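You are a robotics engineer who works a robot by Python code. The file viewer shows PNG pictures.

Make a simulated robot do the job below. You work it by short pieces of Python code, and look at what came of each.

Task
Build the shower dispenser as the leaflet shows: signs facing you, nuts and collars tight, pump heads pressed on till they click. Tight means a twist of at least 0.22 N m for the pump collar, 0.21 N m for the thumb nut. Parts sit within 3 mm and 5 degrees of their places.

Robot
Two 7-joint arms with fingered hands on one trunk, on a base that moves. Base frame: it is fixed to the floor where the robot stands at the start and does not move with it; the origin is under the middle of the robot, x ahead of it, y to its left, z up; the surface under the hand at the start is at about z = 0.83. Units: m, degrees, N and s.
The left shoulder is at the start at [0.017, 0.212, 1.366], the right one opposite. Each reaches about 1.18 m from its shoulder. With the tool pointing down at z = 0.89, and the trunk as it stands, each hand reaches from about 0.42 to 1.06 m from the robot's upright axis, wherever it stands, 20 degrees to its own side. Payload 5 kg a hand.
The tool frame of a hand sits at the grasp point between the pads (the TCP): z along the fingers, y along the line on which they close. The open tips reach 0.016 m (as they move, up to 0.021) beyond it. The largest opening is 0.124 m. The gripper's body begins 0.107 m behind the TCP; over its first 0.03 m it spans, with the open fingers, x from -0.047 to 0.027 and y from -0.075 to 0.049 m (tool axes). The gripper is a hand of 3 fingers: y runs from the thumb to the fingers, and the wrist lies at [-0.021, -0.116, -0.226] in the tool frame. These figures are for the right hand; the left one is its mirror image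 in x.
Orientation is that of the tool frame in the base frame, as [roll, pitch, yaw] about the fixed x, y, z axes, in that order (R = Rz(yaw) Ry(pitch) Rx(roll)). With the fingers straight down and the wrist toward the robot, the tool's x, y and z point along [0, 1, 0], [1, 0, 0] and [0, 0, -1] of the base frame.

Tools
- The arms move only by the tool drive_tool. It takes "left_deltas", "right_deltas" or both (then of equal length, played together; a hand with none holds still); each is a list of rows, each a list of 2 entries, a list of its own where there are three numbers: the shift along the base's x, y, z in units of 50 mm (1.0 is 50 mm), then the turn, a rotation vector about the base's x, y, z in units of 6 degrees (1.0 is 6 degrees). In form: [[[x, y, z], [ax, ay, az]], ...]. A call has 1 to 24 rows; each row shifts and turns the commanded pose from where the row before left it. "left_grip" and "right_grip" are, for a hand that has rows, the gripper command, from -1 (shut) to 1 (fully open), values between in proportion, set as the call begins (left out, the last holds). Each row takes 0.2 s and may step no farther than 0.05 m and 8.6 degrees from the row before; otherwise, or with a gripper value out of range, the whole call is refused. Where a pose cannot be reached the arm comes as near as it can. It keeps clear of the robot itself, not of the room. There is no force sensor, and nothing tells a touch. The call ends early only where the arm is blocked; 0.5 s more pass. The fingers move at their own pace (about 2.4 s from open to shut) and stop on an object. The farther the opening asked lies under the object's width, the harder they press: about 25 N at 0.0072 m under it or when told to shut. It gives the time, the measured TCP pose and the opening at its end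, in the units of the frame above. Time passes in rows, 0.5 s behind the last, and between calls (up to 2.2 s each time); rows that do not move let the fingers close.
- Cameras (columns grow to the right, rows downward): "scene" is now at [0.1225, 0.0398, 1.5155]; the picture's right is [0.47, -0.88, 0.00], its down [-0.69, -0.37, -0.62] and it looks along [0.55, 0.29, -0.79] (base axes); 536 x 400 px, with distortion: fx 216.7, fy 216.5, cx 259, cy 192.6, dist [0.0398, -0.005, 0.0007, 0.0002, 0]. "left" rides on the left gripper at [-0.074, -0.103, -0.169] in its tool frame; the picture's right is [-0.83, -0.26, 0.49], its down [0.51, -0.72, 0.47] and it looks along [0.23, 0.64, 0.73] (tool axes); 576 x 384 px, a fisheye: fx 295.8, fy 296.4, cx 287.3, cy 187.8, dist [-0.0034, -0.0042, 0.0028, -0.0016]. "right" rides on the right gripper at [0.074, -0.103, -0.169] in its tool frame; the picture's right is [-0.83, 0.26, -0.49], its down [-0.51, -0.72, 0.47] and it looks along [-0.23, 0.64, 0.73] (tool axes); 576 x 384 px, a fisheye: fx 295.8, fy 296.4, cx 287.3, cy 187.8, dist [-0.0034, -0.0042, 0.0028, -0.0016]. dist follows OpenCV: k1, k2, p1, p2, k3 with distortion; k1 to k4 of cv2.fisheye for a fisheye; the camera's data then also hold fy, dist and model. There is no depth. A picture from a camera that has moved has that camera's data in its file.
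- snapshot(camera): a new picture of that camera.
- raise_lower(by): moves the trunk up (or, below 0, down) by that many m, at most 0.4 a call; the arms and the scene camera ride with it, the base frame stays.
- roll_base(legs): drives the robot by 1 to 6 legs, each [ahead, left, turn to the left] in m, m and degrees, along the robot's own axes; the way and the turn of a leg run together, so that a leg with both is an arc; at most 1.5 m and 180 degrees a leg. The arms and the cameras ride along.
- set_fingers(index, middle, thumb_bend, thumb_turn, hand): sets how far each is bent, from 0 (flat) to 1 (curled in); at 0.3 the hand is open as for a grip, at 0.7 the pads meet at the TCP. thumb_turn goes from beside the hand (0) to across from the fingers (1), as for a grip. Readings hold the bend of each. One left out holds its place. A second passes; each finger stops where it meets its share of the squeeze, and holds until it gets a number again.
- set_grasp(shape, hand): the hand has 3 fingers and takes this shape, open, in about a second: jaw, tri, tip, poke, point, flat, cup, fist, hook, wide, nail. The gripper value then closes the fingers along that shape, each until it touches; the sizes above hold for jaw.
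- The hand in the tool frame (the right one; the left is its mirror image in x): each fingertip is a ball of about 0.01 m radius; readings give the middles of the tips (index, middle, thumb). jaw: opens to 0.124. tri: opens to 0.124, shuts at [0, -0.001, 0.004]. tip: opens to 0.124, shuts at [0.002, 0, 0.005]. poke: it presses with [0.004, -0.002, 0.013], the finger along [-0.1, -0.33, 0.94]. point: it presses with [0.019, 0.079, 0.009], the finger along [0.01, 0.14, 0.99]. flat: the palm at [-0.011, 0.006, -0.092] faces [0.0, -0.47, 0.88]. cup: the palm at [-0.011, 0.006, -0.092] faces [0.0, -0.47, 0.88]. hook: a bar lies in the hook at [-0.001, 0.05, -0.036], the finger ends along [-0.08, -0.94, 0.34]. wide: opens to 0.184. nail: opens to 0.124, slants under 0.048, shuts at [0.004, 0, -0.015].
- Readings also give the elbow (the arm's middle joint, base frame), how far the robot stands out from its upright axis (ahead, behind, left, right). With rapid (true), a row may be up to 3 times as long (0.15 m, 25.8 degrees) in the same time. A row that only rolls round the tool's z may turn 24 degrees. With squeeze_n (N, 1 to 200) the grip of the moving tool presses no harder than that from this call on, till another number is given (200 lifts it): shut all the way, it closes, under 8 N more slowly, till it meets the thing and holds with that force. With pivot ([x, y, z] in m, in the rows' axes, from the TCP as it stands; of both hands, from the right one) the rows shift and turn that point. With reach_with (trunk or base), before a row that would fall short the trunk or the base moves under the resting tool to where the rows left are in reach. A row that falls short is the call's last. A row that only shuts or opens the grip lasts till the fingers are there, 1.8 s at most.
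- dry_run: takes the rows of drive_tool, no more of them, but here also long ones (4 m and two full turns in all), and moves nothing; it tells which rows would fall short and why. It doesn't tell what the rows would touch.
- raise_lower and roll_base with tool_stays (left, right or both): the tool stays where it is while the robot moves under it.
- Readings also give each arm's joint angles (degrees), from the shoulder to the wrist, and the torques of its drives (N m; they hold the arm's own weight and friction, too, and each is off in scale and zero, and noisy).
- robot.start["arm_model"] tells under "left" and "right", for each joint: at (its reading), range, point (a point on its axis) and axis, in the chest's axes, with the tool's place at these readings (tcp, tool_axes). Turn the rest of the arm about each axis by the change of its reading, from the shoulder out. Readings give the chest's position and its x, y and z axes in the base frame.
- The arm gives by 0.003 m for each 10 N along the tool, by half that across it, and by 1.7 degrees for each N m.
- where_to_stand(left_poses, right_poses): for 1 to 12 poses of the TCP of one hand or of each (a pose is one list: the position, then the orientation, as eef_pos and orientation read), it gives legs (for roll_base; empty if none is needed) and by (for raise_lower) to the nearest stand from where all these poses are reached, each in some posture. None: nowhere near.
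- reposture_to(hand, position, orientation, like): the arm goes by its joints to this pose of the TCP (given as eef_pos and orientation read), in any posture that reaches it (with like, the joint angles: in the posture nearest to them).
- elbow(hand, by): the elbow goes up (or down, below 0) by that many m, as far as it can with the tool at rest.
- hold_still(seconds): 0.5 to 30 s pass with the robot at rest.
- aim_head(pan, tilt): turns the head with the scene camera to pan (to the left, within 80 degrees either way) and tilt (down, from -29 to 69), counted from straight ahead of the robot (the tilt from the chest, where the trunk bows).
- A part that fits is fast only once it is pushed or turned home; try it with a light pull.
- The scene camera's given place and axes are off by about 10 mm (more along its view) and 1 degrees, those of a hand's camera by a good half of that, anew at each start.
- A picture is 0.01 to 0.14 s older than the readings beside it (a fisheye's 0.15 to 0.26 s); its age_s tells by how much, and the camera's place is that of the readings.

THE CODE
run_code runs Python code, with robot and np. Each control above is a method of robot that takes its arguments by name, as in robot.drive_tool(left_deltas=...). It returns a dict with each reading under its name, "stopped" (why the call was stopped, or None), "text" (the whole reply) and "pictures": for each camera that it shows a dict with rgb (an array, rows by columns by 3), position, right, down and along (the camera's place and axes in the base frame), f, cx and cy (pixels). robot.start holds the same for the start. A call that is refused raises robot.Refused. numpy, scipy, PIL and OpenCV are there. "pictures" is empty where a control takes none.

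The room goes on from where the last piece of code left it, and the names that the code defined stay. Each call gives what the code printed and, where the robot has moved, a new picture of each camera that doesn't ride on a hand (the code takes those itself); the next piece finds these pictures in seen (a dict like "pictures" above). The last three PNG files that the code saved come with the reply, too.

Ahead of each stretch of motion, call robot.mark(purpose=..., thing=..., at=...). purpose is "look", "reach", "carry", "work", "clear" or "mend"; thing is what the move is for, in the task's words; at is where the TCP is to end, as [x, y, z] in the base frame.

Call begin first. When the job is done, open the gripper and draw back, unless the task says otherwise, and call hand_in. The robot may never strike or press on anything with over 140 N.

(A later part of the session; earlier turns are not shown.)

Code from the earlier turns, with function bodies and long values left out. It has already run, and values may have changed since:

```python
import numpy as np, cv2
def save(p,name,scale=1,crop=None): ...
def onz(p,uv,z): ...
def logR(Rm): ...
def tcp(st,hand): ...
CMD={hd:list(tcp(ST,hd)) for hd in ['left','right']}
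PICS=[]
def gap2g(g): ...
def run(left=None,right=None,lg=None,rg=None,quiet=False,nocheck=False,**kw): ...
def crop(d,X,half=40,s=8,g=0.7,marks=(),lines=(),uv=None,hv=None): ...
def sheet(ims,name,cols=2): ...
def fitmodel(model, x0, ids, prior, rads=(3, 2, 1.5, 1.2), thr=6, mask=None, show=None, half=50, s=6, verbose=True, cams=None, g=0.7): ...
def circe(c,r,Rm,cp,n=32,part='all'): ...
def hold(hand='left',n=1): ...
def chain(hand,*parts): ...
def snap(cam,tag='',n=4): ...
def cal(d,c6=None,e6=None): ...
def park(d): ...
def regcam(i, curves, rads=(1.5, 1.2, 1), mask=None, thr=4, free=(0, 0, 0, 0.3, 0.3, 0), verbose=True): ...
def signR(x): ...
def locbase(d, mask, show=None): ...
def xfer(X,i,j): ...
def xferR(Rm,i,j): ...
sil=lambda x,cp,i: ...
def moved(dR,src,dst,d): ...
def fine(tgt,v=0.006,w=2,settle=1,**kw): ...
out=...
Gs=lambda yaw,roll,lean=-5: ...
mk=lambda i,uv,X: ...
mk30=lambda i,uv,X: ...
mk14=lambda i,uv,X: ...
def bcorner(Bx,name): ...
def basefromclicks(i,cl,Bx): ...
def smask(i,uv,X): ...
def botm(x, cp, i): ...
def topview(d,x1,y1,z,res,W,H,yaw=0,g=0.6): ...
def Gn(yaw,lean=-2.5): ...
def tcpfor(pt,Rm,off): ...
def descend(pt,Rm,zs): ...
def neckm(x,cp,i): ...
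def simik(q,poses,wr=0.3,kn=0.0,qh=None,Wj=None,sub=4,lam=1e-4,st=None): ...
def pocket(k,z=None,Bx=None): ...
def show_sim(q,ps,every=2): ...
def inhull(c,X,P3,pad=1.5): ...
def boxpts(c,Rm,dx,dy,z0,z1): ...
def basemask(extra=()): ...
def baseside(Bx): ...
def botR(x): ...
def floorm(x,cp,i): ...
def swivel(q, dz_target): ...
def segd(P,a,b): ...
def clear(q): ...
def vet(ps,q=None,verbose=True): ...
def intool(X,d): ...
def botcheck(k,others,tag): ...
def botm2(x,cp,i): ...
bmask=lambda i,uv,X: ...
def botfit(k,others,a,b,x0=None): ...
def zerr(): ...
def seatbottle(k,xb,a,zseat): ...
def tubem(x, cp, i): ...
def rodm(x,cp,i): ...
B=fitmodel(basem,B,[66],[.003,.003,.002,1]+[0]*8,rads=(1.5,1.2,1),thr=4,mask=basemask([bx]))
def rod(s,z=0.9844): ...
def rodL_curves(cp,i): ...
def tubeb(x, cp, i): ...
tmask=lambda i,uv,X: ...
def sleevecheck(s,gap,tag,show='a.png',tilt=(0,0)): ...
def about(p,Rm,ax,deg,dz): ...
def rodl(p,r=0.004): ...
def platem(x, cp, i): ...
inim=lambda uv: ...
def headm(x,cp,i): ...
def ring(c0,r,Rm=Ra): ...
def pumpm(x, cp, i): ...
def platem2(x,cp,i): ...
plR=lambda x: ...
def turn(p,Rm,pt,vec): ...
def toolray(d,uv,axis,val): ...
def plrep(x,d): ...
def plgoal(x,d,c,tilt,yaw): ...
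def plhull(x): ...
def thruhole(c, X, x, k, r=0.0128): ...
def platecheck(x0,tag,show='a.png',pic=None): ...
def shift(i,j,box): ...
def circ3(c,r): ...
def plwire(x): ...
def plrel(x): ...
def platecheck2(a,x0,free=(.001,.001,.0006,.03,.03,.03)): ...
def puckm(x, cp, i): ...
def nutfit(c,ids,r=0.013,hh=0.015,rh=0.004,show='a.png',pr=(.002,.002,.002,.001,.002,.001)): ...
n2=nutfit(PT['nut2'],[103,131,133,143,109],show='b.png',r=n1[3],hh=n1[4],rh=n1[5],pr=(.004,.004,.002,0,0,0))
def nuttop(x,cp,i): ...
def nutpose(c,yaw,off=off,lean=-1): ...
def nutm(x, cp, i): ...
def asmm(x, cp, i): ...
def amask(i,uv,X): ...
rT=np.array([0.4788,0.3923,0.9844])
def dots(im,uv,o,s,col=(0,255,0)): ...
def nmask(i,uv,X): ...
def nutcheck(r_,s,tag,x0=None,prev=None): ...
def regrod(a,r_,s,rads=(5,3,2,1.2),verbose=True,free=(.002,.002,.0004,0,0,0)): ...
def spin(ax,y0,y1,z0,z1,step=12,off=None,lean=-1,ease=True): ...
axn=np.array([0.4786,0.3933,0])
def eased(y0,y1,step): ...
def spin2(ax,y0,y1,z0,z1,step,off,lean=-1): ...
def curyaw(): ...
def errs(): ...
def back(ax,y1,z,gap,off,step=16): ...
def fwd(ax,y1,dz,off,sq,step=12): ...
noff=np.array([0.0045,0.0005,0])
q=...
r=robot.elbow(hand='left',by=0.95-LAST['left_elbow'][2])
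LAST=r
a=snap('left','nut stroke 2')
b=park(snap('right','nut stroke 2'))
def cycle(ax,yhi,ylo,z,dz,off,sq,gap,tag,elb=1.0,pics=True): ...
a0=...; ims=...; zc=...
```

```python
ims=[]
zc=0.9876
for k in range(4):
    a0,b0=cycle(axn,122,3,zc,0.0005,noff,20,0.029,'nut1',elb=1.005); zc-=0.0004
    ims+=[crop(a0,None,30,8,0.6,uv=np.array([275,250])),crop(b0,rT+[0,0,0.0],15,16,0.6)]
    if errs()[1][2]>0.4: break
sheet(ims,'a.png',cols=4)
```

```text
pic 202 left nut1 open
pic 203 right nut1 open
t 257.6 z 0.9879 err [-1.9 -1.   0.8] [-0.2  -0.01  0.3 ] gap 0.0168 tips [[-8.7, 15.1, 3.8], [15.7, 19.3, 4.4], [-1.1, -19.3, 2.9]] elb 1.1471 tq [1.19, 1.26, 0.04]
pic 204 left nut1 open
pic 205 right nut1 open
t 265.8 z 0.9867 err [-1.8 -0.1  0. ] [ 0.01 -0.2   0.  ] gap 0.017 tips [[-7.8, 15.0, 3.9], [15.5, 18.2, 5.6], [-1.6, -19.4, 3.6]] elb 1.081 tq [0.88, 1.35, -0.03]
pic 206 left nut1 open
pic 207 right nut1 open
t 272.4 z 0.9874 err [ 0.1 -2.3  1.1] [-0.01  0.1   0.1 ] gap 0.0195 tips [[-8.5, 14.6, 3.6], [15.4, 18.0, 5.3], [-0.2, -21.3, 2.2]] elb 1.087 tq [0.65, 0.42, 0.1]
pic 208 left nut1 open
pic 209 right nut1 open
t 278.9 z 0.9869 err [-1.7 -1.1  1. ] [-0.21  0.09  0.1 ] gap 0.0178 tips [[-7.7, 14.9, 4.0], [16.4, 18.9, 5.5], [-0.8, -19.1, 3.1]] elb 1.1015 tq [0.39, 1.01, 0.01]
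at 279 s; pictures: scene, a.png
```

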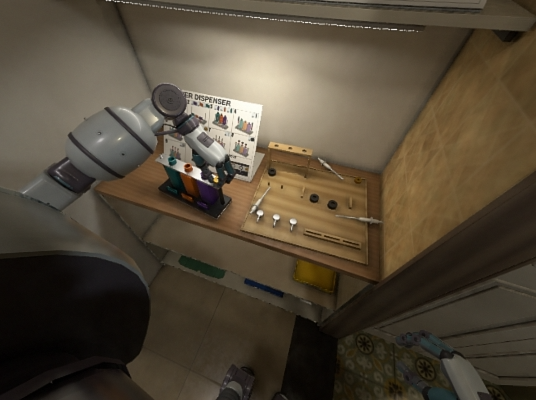

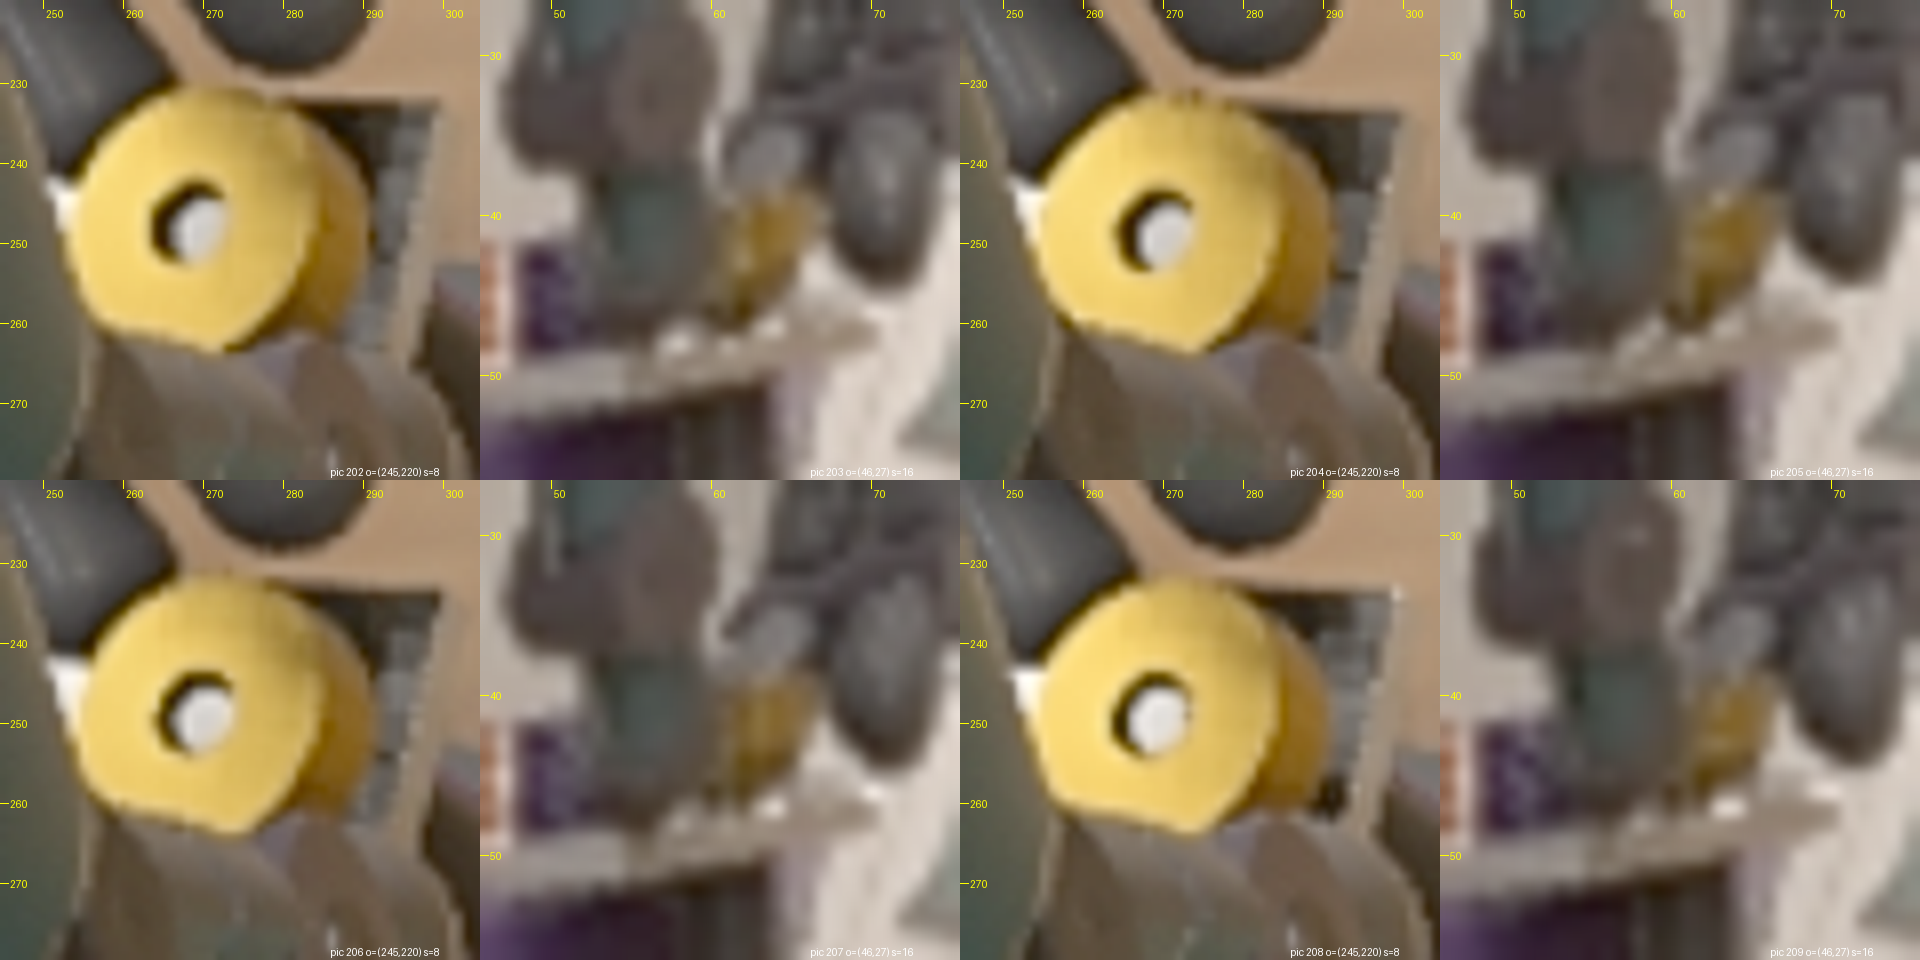

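```python
def basemove(b,ref=164):
    return np.r_[shift(ref,b['id'],(10,88,26,108))[0],shift(ref,b['id'],(68,90,84,106))[0]].round(2)
ims=[]
zc=0.9864
for k in range(3):
    a0,b0=cycle(axn,122,3,zc,0.0004,noff,6,0.028,'nut1',elb=1.02); zc-=0.0002
    b=park(snap('right','after',n=2)); bm=basemove(b); print('base px',bm)
    ims+=[crop(a0,None,30,8,0.6,uv=np.array([275,250])),crop(b0,rT+[0,0,0.0],15,16,0.6)]
    if errs()[1][2]>0.4 or abs(bm).max()>0.4: break
sheet(ims,'a.png',cols=4)
```

```text
pic 210 left nut1 open
pic 211 right nut1 open
t 285.9 z 0.9867 err [-0.1 -0.7  0.7] [-0.2  -0.01  0.  ] gap 0.0249 tips [[-9.0, 15.3, 5.0], [15.6, 24.1, 3.5], [-0.9, -22.0, 2.7]] elb 1.1164 tq [0.56, 1.16, 0.06]
pic 212 right after
base px [-0.   -0.09]
pic 213 left nut1 open
pic 214 right nut1 open
t 291.3 z 0.9875 err [ 0.7 -1.5  1.7] [-0.19 -0.21 -0.  ] gap 0.0197 tips [[-7.8, 18.2, 4.7], [15.9, 19.3, 4.6], [-0.4, -21.0, 2.7]] elb 1.131 tq [0.85, -0.55, 0.21]
pic 215 right after
base px [-0.01 -0.03]
pic 216 left nut1 open
pic 217 right nut1 open
t 297.7 z 0.9879 err [ 0.3 -1.2  2.3] [ 0.2  -0.09 -0.2 ] gap 0.0176 tips [[-9.3, 19.0, 4.6], [15.8, 20.2, 4.9], [-1.8, -20.6, 4.7]] elb 1.1518 tq [0.85, 0.8, 0.01]
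pic 218 right after
base px [-0.01 -0.01]
at 298 s; pictures: scene, a.png
```

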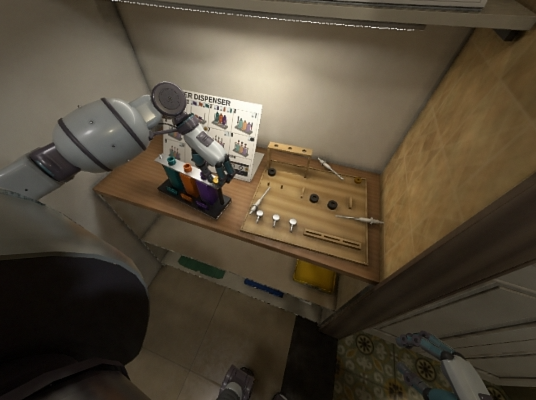

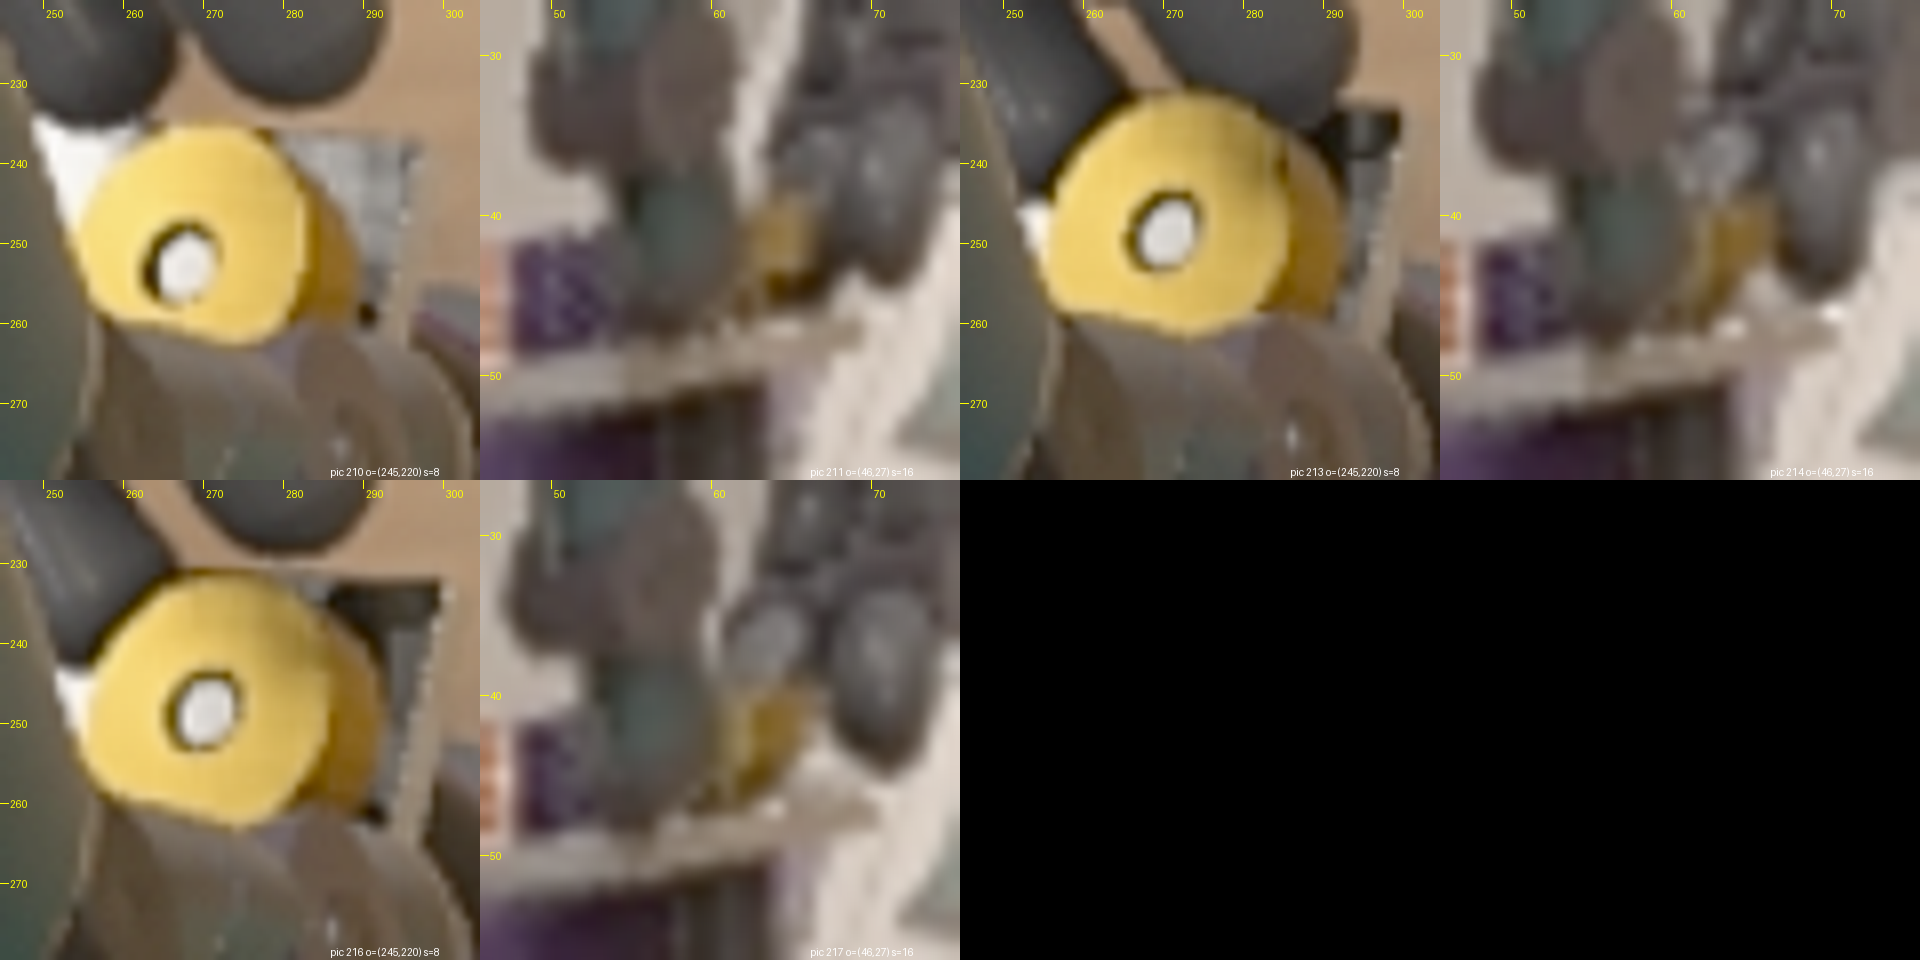

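```python
def roddepth(a,r_):
    # nut top circle and rod tip circle in the hand picture; returns nut top z - rod top z
    c0=np.r_[r_[:2],0.987]
    def m1(x,cp,i): return [circe(np.array(x[:3]),0.0134,np.eye(3),cp,48)]
    # start from the bright face centroid
    im=a['rgb'].astype(float); sub=im[225:270,248:292]; g=(sub[...,0]-sub[...,2]<22)&(sub.mean(2)>150); V,U=np.mgrid[225:270,248:292]; g&=np.hypot(U-269,V-249)<7
    uv=np.array([U[g].mean(),V[g].mean()]); X=onz(cal(a),uv,0.987)
    xr=fitmodel(lambda x,cp,i:[circe(np.array(x[:3]),x[3],np.eye(3),cp,24)],np.r_[X,0.003],[a['id']],[.002,.002,0,0.0002],rads=(1.2,1),verbose=False)
    xn=fitmodel(m1,X,[a['id']],[.002,.002,0],rads=(2.5,1.5,1),mask=lambda i,uv,X:(uv[:,1]<256)&(uv[:,0]>256),verbose=False)
    v=cal(a)['position']-xr[:3]; hz=v[:2]/v[2]
    return -float((xn[:2]-xr[:2])@hz/(hz@hz))*1000
print([(i,round(roddepth(PICS[i],rT),2)) for i in (200,202,204,206,208,213,216)])
zc=0.9872; out=[]
for k in range(2):
    a0,b0=cycle(axn,108,0,zc,0.0004,noff,6,0.028,'nut1',elb=1.04)
    b=park(snap('right','after',n=2)); bm=basemove(b); print('base px',bm,'depth',roddepth(a0,rT))
    if errs()[1][2]>0.4 or abs(bm).max()>0.4: break
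    out+=[crop(a0,None,30,8,0.6,uv=np.array([275,250])),crop(b0,rT+[0,0,0.0],15,16,0.6)]
sheet(out,'a.png',cols=4)
```

```text
code174:7: RuntimeWarning: Mean of empty slice.
  uv=np.array([U[g].mean(),V[g].mean()]); X=onz(cal(a),uv,0.987)
numpy/_core/_methods.py:144: RuntimeWarning: invalid value encountered in scalar divide
  ret = ret.dtype.type(ret / rcount)
Traceback (most recent call last):
  File "code174", line 12, in <module>
    print([(i,round(roddepth(PICS[i],rT),2)) for i in (200,202,204,206,208,213,216)])
                    ~~~~~~~~^^^^^^^^^^^^
  File "code174", line 8, in roddepth
    xr=fitmodel(lambda x,cp,i:[circe(np.array(x[:3]),x[3],np.eye(3),cp,24)],np.r_[X,0.003],[a['id']],[.002,.002,0,0.0002],rads=(1.2,1),verbose=False)
  File "code15", line 48, in fitmodel
    so=least_squares(f,x[free],loss='cauchy',f_scale=max(1,rad/1.5),x_scale=prior[free]); x[free]=so.x
ValueError: Initial guess is outside of provided bounds
at 298 s; pictures: none, as the robot has not moved
```

```python
def roddepth(a,r_):
    def m1(x,cp,i): return [circe(np.array(x[:3]),0.0134,np.eye(3),cp,48)]
    im=a['rgb'].astype(float); sub=im[225:270,248:292]; V,U=np.mgrid[225:270,248:292]
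    w=sub[...,2]*(np.hypot(U-269,V-249)<7.5)*((sub[...,2]/(sub[...,0]+1))>0.7); g=w>0.6*w.max()
    uv=np.array([U[g].mean(),V[g].mean()]); X=onz(cal(a),uv,0.987)
    xr=fitmodel(lambda x,cp,i:[circe(np.array(x[:3]),x[3],np.eye(3),cp,24)],np.r_[X,0.003],[a['id']],[.002,.002,0,0.0002],rads=(1.2,1),verbose=False)
    xn=fitmodel(m1,X,[a['id']],[.002,.002,0],rads=(2.5,1.5,1),mask=lambda i,uv,X:(uv[:,1]<256)&(uv[:,0]>256),verbose=False)
    v=cal(a)['position']-xr[:3]; hz=v[:2]/v[2]
    return round(-float((xn[:2]-xr[:2])@hz/(hz@hz))*1000,2)
print([(i,roddepth(PICS[i],rT)) for i in (200,202,204,206,208,213,216)])
```

```text
[(200, 2.88), (202, 2.31), (204, 2.44), (206, 2.19), (208, 1.57), (213, 1.15), (216, 1.04)]
at 298 s; pictures: none, as the robot has not moved
```

```python
zc=0.9872; out=[]
for k in range(3):
    a0,b0=cycle(axn,108,-2,zc,0.0004,noff,6,0.028,'nut1',elb=1.04)
    b=park(snap('right','after',n=2)); bm=basemove(b); print('base px',bm,'depth before',roddepth(a0,rT))
    out+=[crop(a0,None,30,8,0.6,uv=np.array([275,250])),crop(b0,rT+[0,0,0.0],15,16,0.6)]
    if errs()[1][2]>0.4 or abs(bm).max()>0.4: break
sheet(out,'a.png',cols=4)
```

```text
pic 219 left nut1 open
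pic 220 right nut1 open
t 305.5 z 0.9879 err [ 1.1 -0.8  1.1] [-0.5   0.12  0.1 ] gap 0.0185 tips [[-9.6, 17.7, 5.4], [15.6, 19.0, 4.7], [-1.0, -21.1, 3.4]] elb 1.1001 tq [1.19, -0.31, 0.28]
pic 221 right after
base px [-0.   -0.23] depth before 0.34
pic 222 left nut1 open
pic 223 right nut1 open
t 311.5 z 0.9898 err [ 2.  -0.6  3. ] [-0.21 -0.19  0.5 ] gap 0.0172 tips [[-9.8, 19.2, 5.0], [16.1, 17.6, 5.4], [1.3, -21.0, 3.0]] elb 1.1144 tq [0.95, -0.39, 0.19]
pic 224 right after
base px [-0.07 -0.16] depth before 0.2
at 311 s; pictures: scene, a.png
```

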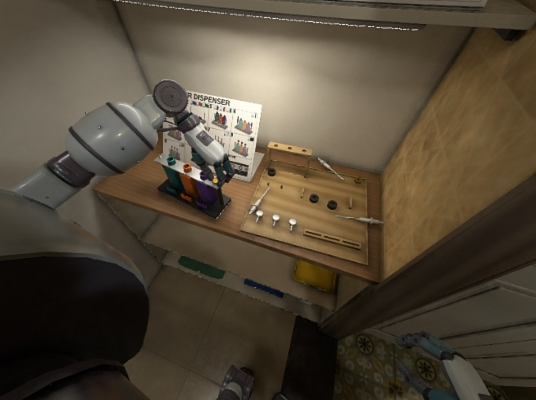

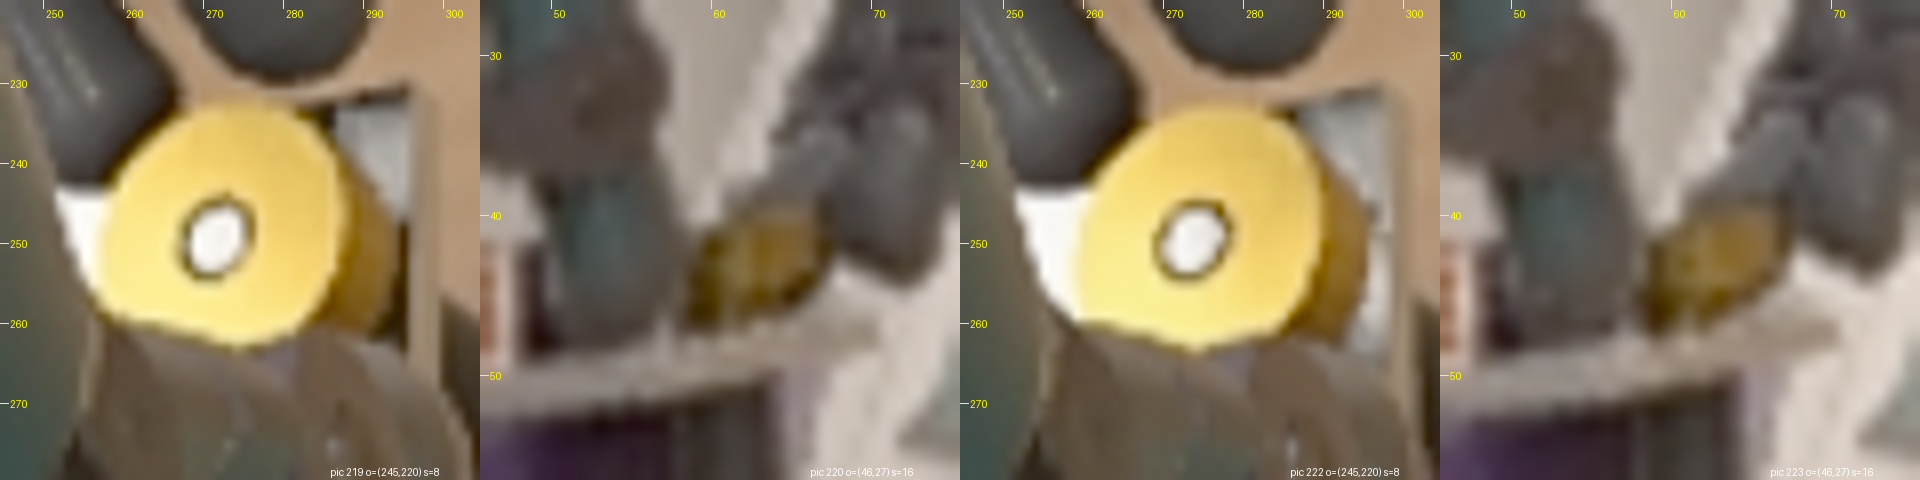

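```python
a=snap('left','nut seated'); b=park(snap('right','nut seated'))
def nutxy(a,z=0.987,c=None):
    c=np.array([270,248]) if c is None else c
    X=onz(cal(a),c,z)
    x=fitmodel(lambda x,cp,i:[circe(np.array(x[:3]),0.0039,np.eye(3),cp,24)],X,[a['id']],[.003,.003,0],rads=(2,1.2,1),verbose=False)
    return x
for i,c in ((193,(269,248.5)),(196,(270.2,248.3)),(204,(269.3,248.3)),(208,(268.7,249)),(213,(270.2,248.4)),(216,(269.8,248.6)),(219,(271.6,249.3)),(222,(273.6,249.6))):
    print(i,onz(cal(PICS[i]),np.array(c),0.987 if i>205 else 0.9895),PICS[i]['st']['left_eef_pos'],PICS[i]['cmd']['left'][0])
save(a,'a.png',2.5); sheet([crop(PICS[174],np.r_[B[:2],0.92],48,8,0.6),crop(b,np.r_[B[:2],0.92],48,8,0.6)],'b.png')
```

```text
pic 225 left nut seated
pic 226 right nut seated
193 [0.4795 0.3929 0.9895] [0.4818, 0.3888, 0.9895] [0.4808 0.3893 0.989 ]
196 [0.478  0.3904 0.9895] [0.4817, 0.3869, 0.9897] [0.4808 0.3893 0.9885]
204 [0.4779 0.3912 0.9895] [0.481, 0.3884, 0.9891] [0.4806 0.3892 0.9872]
208 [0.478  0.3932 0.987 ] [0.4809, 0.3882, 0.9876] [0.4806 0.3892 0.9864]
213 [0.4789 0.3934 0.987 ] [0.4804, 0.3893, 0.9882] [0.4806 0.3892 0.9862]
216 [0.4778 0.3932 0.987 ] [0.4804, 0.3891, 0.9891] [0.4806 0.3892 0.986 ]
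219 [0.4771 0.3926 0.987 ] [0.4789, 0.3889, 0.9893] [0.4795 0.3889 0.9872]
222 [0.4784 0.3912 0.987 ] [0.4801, 0.3878, 0.9897] [0.4795 0.3889 0.9872]
at 311 s; pictures: a.png, b.png
```

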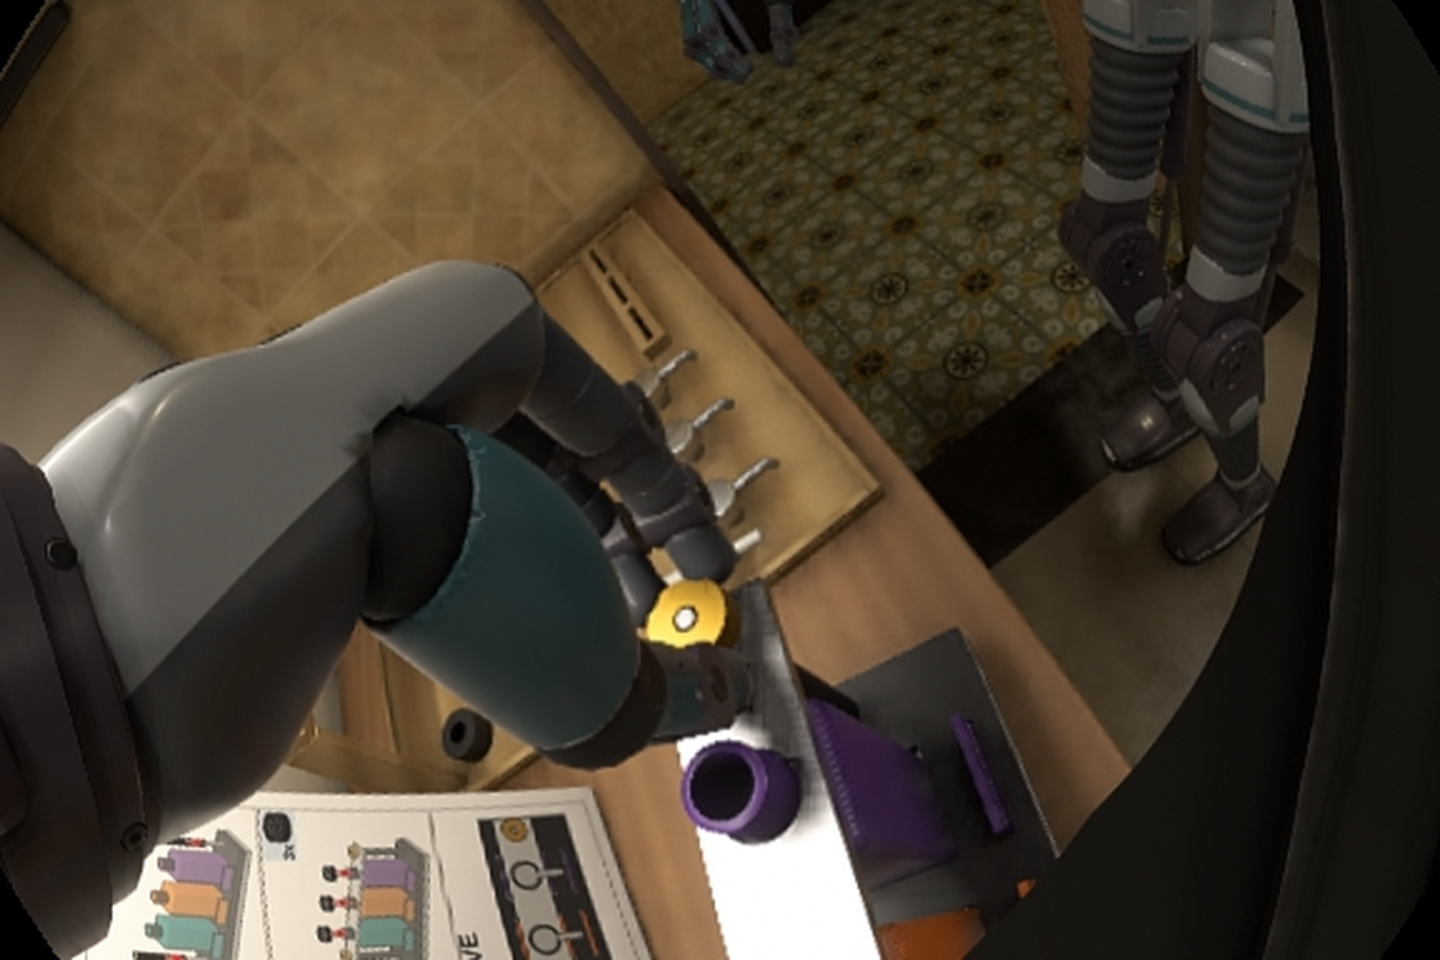

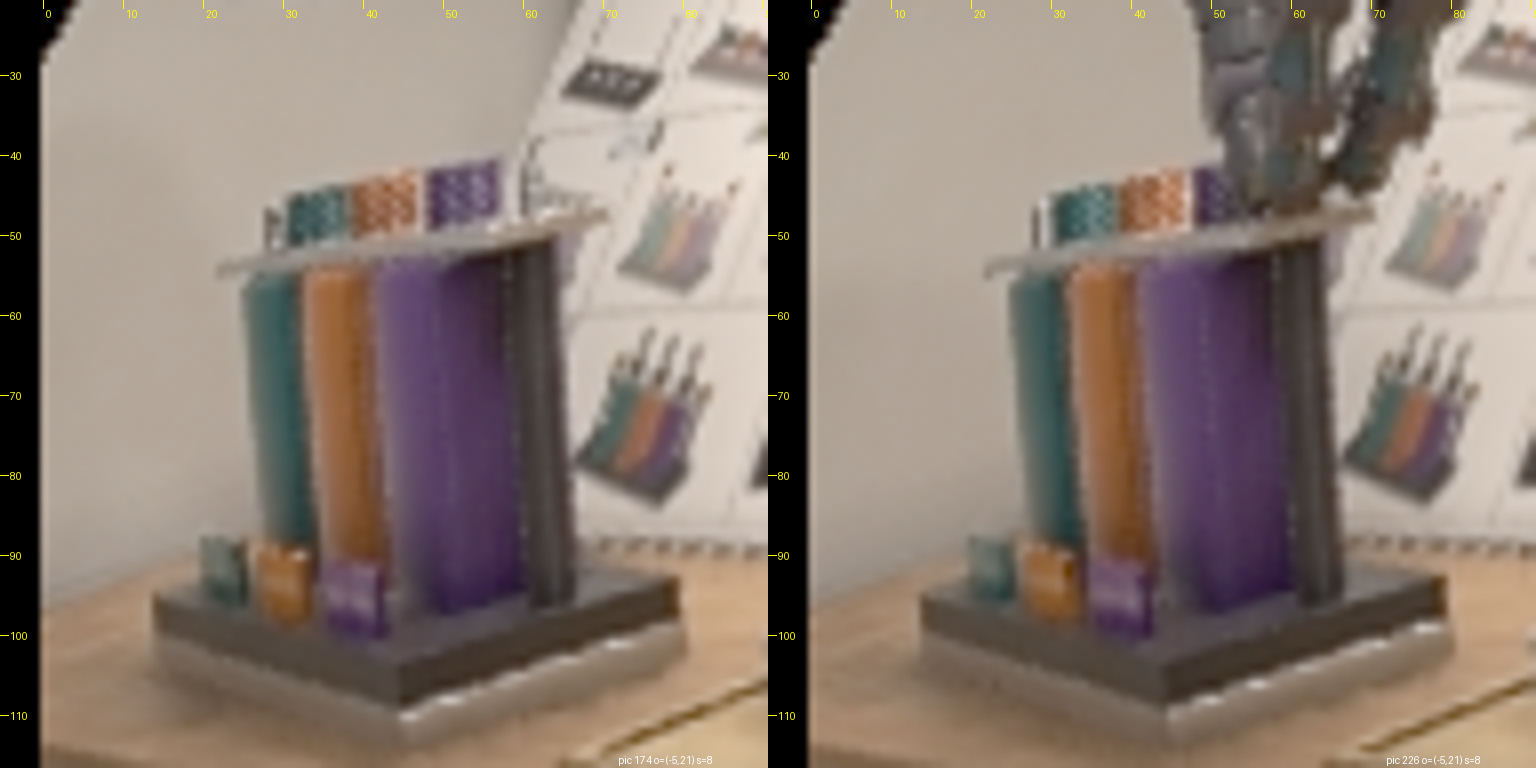

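```python
def firm(ax,off,sq,steps,dstep=5,ref=164,lim=0.45):
    z=CMD['left'][0][2]
    run(hold('left',2),lg=-1,squeeze_n=sq,quiet=True,nocheck=True); print('closed',errs(),np.round(np.array(LAST['left_fingertips'])*1000,1).tolist())
    for k in range(steps):
        y=curyaw(); run([nutpose(np.r_[ax[:2],z],y-dstep/2,off),nutpose(np.r_[ax[:2],z],y-dstep,off)],quiet=True)
        b=park(snap('right','firm',n=2)); bm=basemove(b,ref); e=errs()
        print('yaw',round(curyaw(),1),'err',e[0],e[1],'tips',np.round(np.array(LAST['left_fingertips'])*1000,1).tolist(),'tq',LAST['left_joint torques'][4:],'base',bm)
        if abs(bm).max()>lim: break
firm(axn,noff,22,4)
```

```text
closed (array([ 1.9, -0.4,  2.7]), array([ 0.3 , -0.11,  0.  ])) [[-8.8, 17.5, 4.8], [14.9, 17.1, 5.3], [0.9, -20.6, 2.6]]
pic 227 right firm
yaw -7.0 err [ 1.9 -0.4  2.6] [-0.2   0.02  0.2 ] tips [[-8.8, 17.5, 4.8], [14.9, 17.1, 5.3], [0.2, -19.2, 2.7]] tq [0.85, -0.8, 0.21] base [ 0.   -0.14]
pic 228 right firm
yaw -12.0 err [0.1 0.9 2. ] [-0.14 -0.18  0.4 ] tips [[-8.6, 17.2, 4.9], [17.1, 17.3, 4.6], [-0.7, -18.9, 2.5]] tq [1.22, -0.84, 0.17] base [-0.03 -0.09]
pic 229 right firm
yaw -17.0 err [0.1 0.4 1.8] [-0.03 -0.1   0.4 ] tips [[-8.6, 17.2, 4.9], [17.1, 17.3, 4.6], [-0.7, -18.9, 2.5]] tq [1.71, -0.8, 0.19] base [-0.03 -0.02]
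pic 230 right firm
yaw -22.0 err [ 2.5 -0.3  2.7] [ 0.06 -0.13  0.3 ] tips [[-9.5, 15.7, 5.2], [16.0, 17.4, 4.8], [-1.2, -20.8, 3.6]] tq [1.67, -0.35, 0.08] base [-0.  0.]
at 316 s; pictures: scene
```

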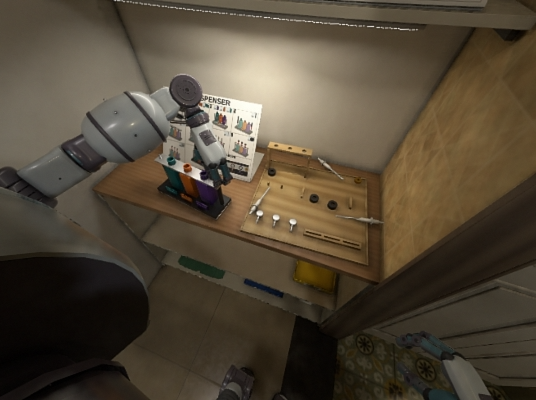

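```python
axn=np.array([0.4790,0.3928,0])
back(axn,100,0.9868,0.029,noff)
a0=snap('left','nut1 open'); print('depth',roddepth(a0,rT),errs(),LAST['left_elbow'])
firm(axn,noff,25,5,dstep=8)
```

```text
pic 231 left nut1 open
depth -0.06 (array([ 0.7, -0.5,  2.6]), array([ 0.13, -0.18, -0.1 ])) [-0.0131, 0.591, 1.0678]
closed (array([ 0.6, -0.7,  2.3]), array([ 0.05, -0.3 , -0.1 ])) [[-9.3, 14.0, 4.7], [16.6, 17.1, 5.2], [-0.2, -21.8, 3.7]]
pic 232 right firm
yaw 92.0 err [ 0.1 -1.1  1.6] [ 0.11 -0.2   0.1 ] tips [[-8.4, 15.0, 4.8], [16.6, 17.1, 5.2], [-3.0, -21.1, 3.2]] tq [-1.07, 0.73, -0.03] base [-0.03 -0.14]
pic 233 right firm
yaw 84.0 err [ 0.4 -1.   1.5] [-0.03 -0.3   0.6 ] tips [[-8.0, 15.3, 3.5], [16.1, 16.5, 4.1], [-4.2, -20.0, 2.9]] tq [-0.91, 1.15, -0.03] base [0.01 0.  ]
pic 234 right firm
yaw 76.0 err [-0.  -2.   2.1] [-0.05 -0.19  0.4 ] tips [[-8.6, 14.3, 4.4], [16.6, 16.9, 4.5], [-4.2, -20.0, 2.9]] tq [-1.74, 0.8, -0.24] base [-0.03 -0.03]
pic 235 right firm
yaw 68.0 err [-0.2  0.3  2.2] [-0.17 -0.15  0.5 ] tips [[-8.9, 14.1, 3.8], [15.1, 18.0, 5.7], [-0.7, -19.7, 3.5]] tq [-1.18, 1.27, -0.2] base [0.01 0.03]
pic 236 right firm
yaw 60.0 err [-0.3 -3.   3.8] [-0.32 -0.16  0.7 ] tips [[-9.1, 12.6, 3.7], [15.1, 18.0, 5.7], [-0.7, -19.7, 3.5]] tq [-2.05, 1.65, -0.38] base [ 0.01 -0.02]
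at 326 s; pictures: scene
```

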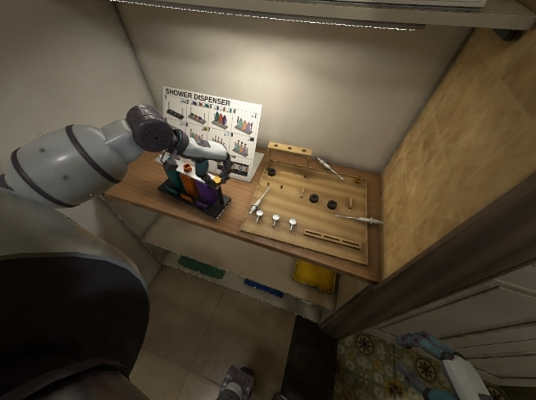

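```python
def firm2(ax,off,steps,dstep=8,ref=164,lim=0.45,z=None):
    z=CMD['left'][0][2] if z is None else z
    for k in range(steps):
        y=curyaw(); run([nutpose(np.r_[ax[:2],z],y-dstep/2,off),nutpose(np.r_[ax[:2],z],y-dstep,off)],quiet=True)
        b=park(snap('right','firm',n=2)); bm=basemove(b,ref); e=errs()
        print('yaw',round(curyaw(),1),'err',e[0],e[1],'tips',np.round(np.array(LAST['left_fingertips'])*1000,1).tolist(),'tq',LAST['left_joint torques'][4:],'base',bm)
        if abs(bm).max()>lim: break
firm2(axn,noff,2,dstep=10)
a=snap('left','nut1 tight'); sheet([crop(a,None,45,10,0.6,uv=np.array([280,250]))],'a.png')
```

```text
pic 237 right firm
yaw 50.0 err [-3.2 -3.7  2.9] [-0.29  0.12  0.3 ] tips [[-8.8, 11.1, 3.3], [18.0, 18.3, 4.7], [-2.5, -18.7, 2.7]] tq [-1.8, 1.55, -0.48] base [0. 0.]
pic 238 right firm
yaw 40.0 err [-1.  -4.1  3.1] [-0.01 -0.14  0.5 ] tips [[-8.6, 10.7, 3.9], [16.0, 17.7, 6.3], [-3.4, -18.6, 2.6]] tq [-1.91, 1.64, -0.52] base [ 0. -0.]
pic 239 left nut1 tight
at 328 s; pictures: scene, a.png
```

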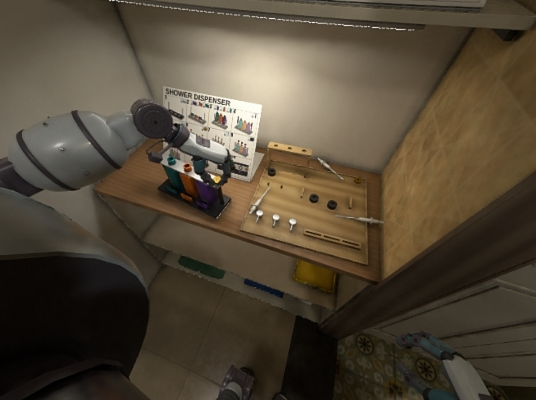

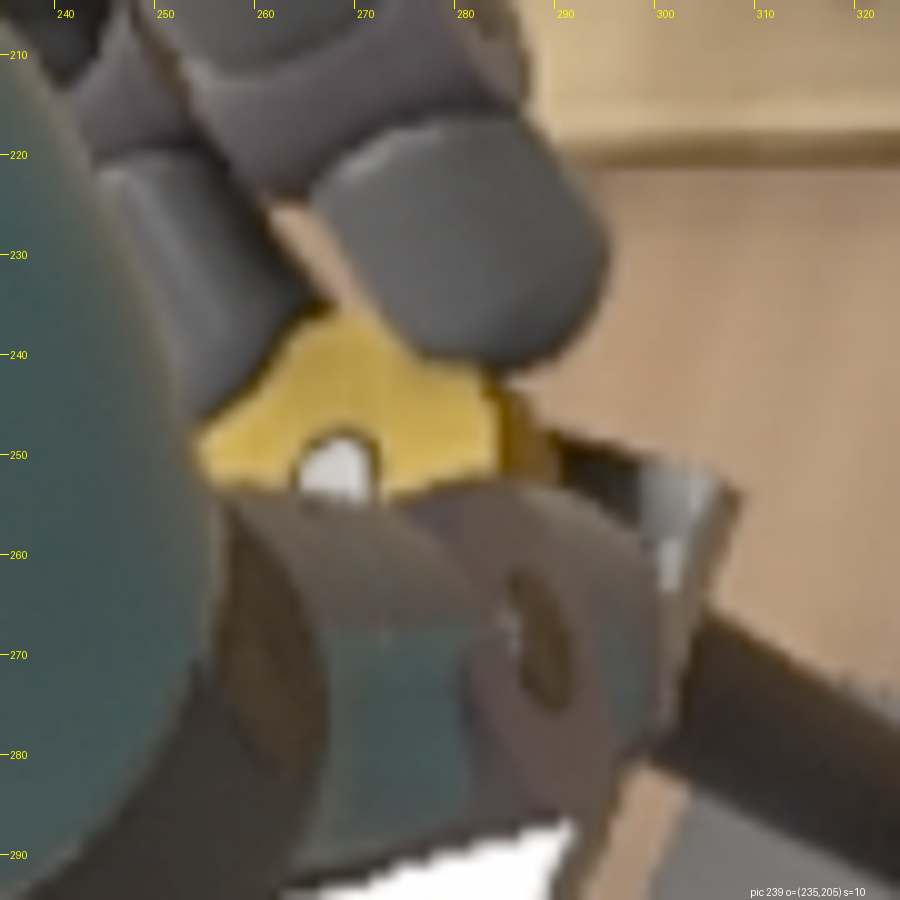

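```python
ims=[crop(PICS[i],n2[:3],40,9,0.5) for i in (103,131,143,145)]
sheet(ims,'a.png')
im=topview(PICS[103],0.93,0.08,0.842,0.0002,1000,1000,yaw=0,g=0.5); im.save('b.png')
```

```text
at 328 s; pictures: a.png, b.png
```

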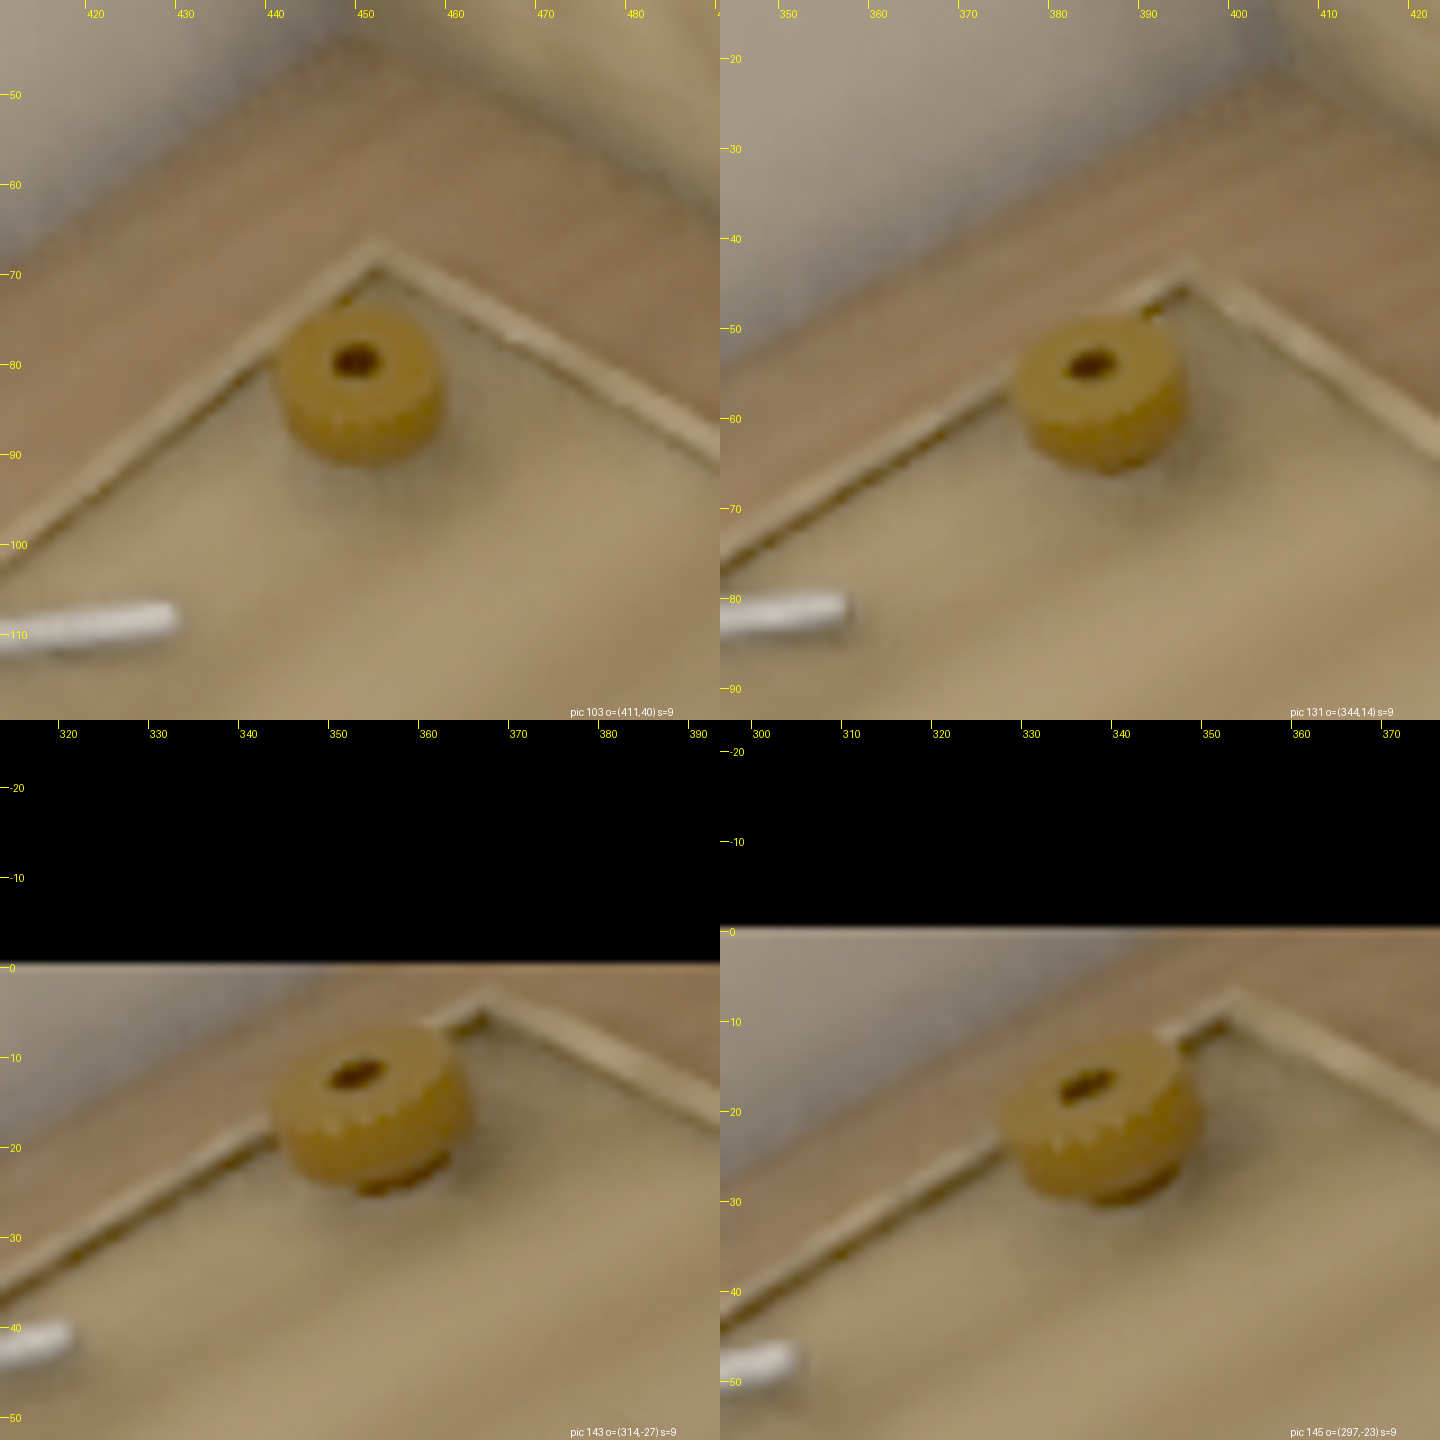

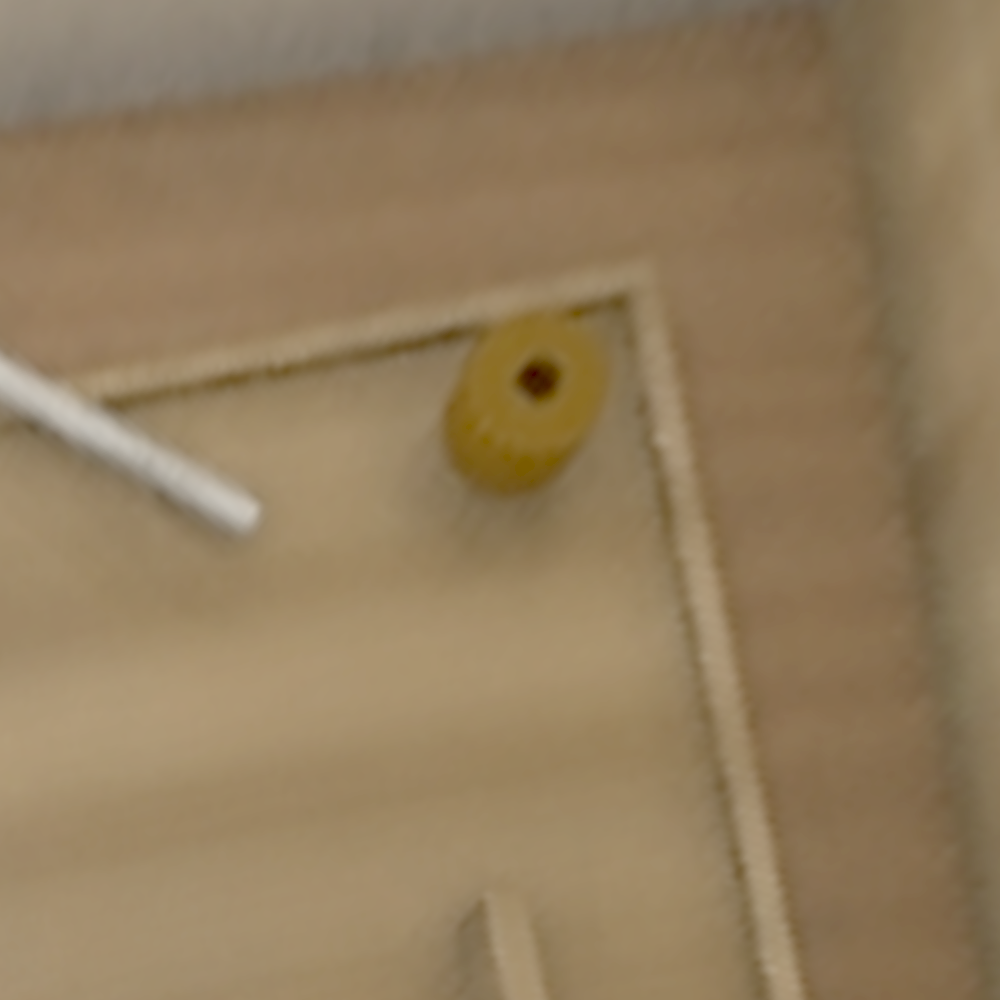

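```python
p,Rm=CMD['left']
n2[:3]=[0.841,-0.021,0.8555]
Rn=Gn(42,-1)
hov=tcpfor(n2[:3],Rn,[0.004,0,0])+[0,0,0.032]
ps=chain('left',([(p+[0,0,0.06],Rm),(np.array([0.60,0.20,1.05]),Gn(45)),(np.array([0.79,0.02,0.99]),Rn),(hov+[-0.003,0.003,0.03],Rn),(hov,Rn)],dict(v=0.04,w=7,blend=0.025)))
ok=vet(ps); o=simik(LAST['left_joint angles'],ps)
print(np.array([np.r_[q[0],a_[1]] for q,a_ in zip(ps,o)]).round(3))
```

```text
rows 19 clear asm/shelf/wall/table [0.057 0.06  0.092 0.115] err 0.0 margin [ 62.  36. 104.  20.  77.  38. 144.] end [ 59.  13. -43.  66.  50. -62. -18.] [0.39 0.29 1.07]
[[ 0.475  0.39   1.001  0.003  0.653  1.181]
 [ 0.477  0.388  1.036  0.01   0.659  1.196]
 [ 0.492  0.365  1.047  0.036  0.662  1.204]
 [ 0.513  0.332  1.048  0.07   0.651  1.185]
 [ 0.534  0.3    1.048  0.105  0.632  1.156]
 [ 0.556  0.268  1.049  0.14   0.61   1.131]
 [ 0.577  0.235  1.049  0.173  0.585  1.111]
 [ 0.599  0.204  1.049  0.205  0.559  1.096]
 [ 0.625  0.176  1.042  0.234  0.532  1.085]
 [ 0.652  0.15   1.033  0.261  0.504  1.078]
 [ 0.68   0.124  1.025  0.287  0.477  1.074]
 [ 0.707  0.099  1.016  0.31   0.449  1.072]
 [ 0.734  0.073  1.008  0.332  0.42   1.074]
 [ 0.762  0.047  0.999  0.353  0.391  1.078]
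 [ 0.788  0.022  0.987  0.371  0.362  1.082]
 [ 0.808  0.004  0.962  0.38   0.338  1.081]
 [ 0.826 -0.012  0.932  0.387  0.315  1.081]
 [ 0.837 -0.022  0.901  0.388  0.297  1.077]
 [ 0.838 -0.024  0.887  0.387  0.293  1.074]]
at 328 s; pictures: none, as the robot has not moved
```

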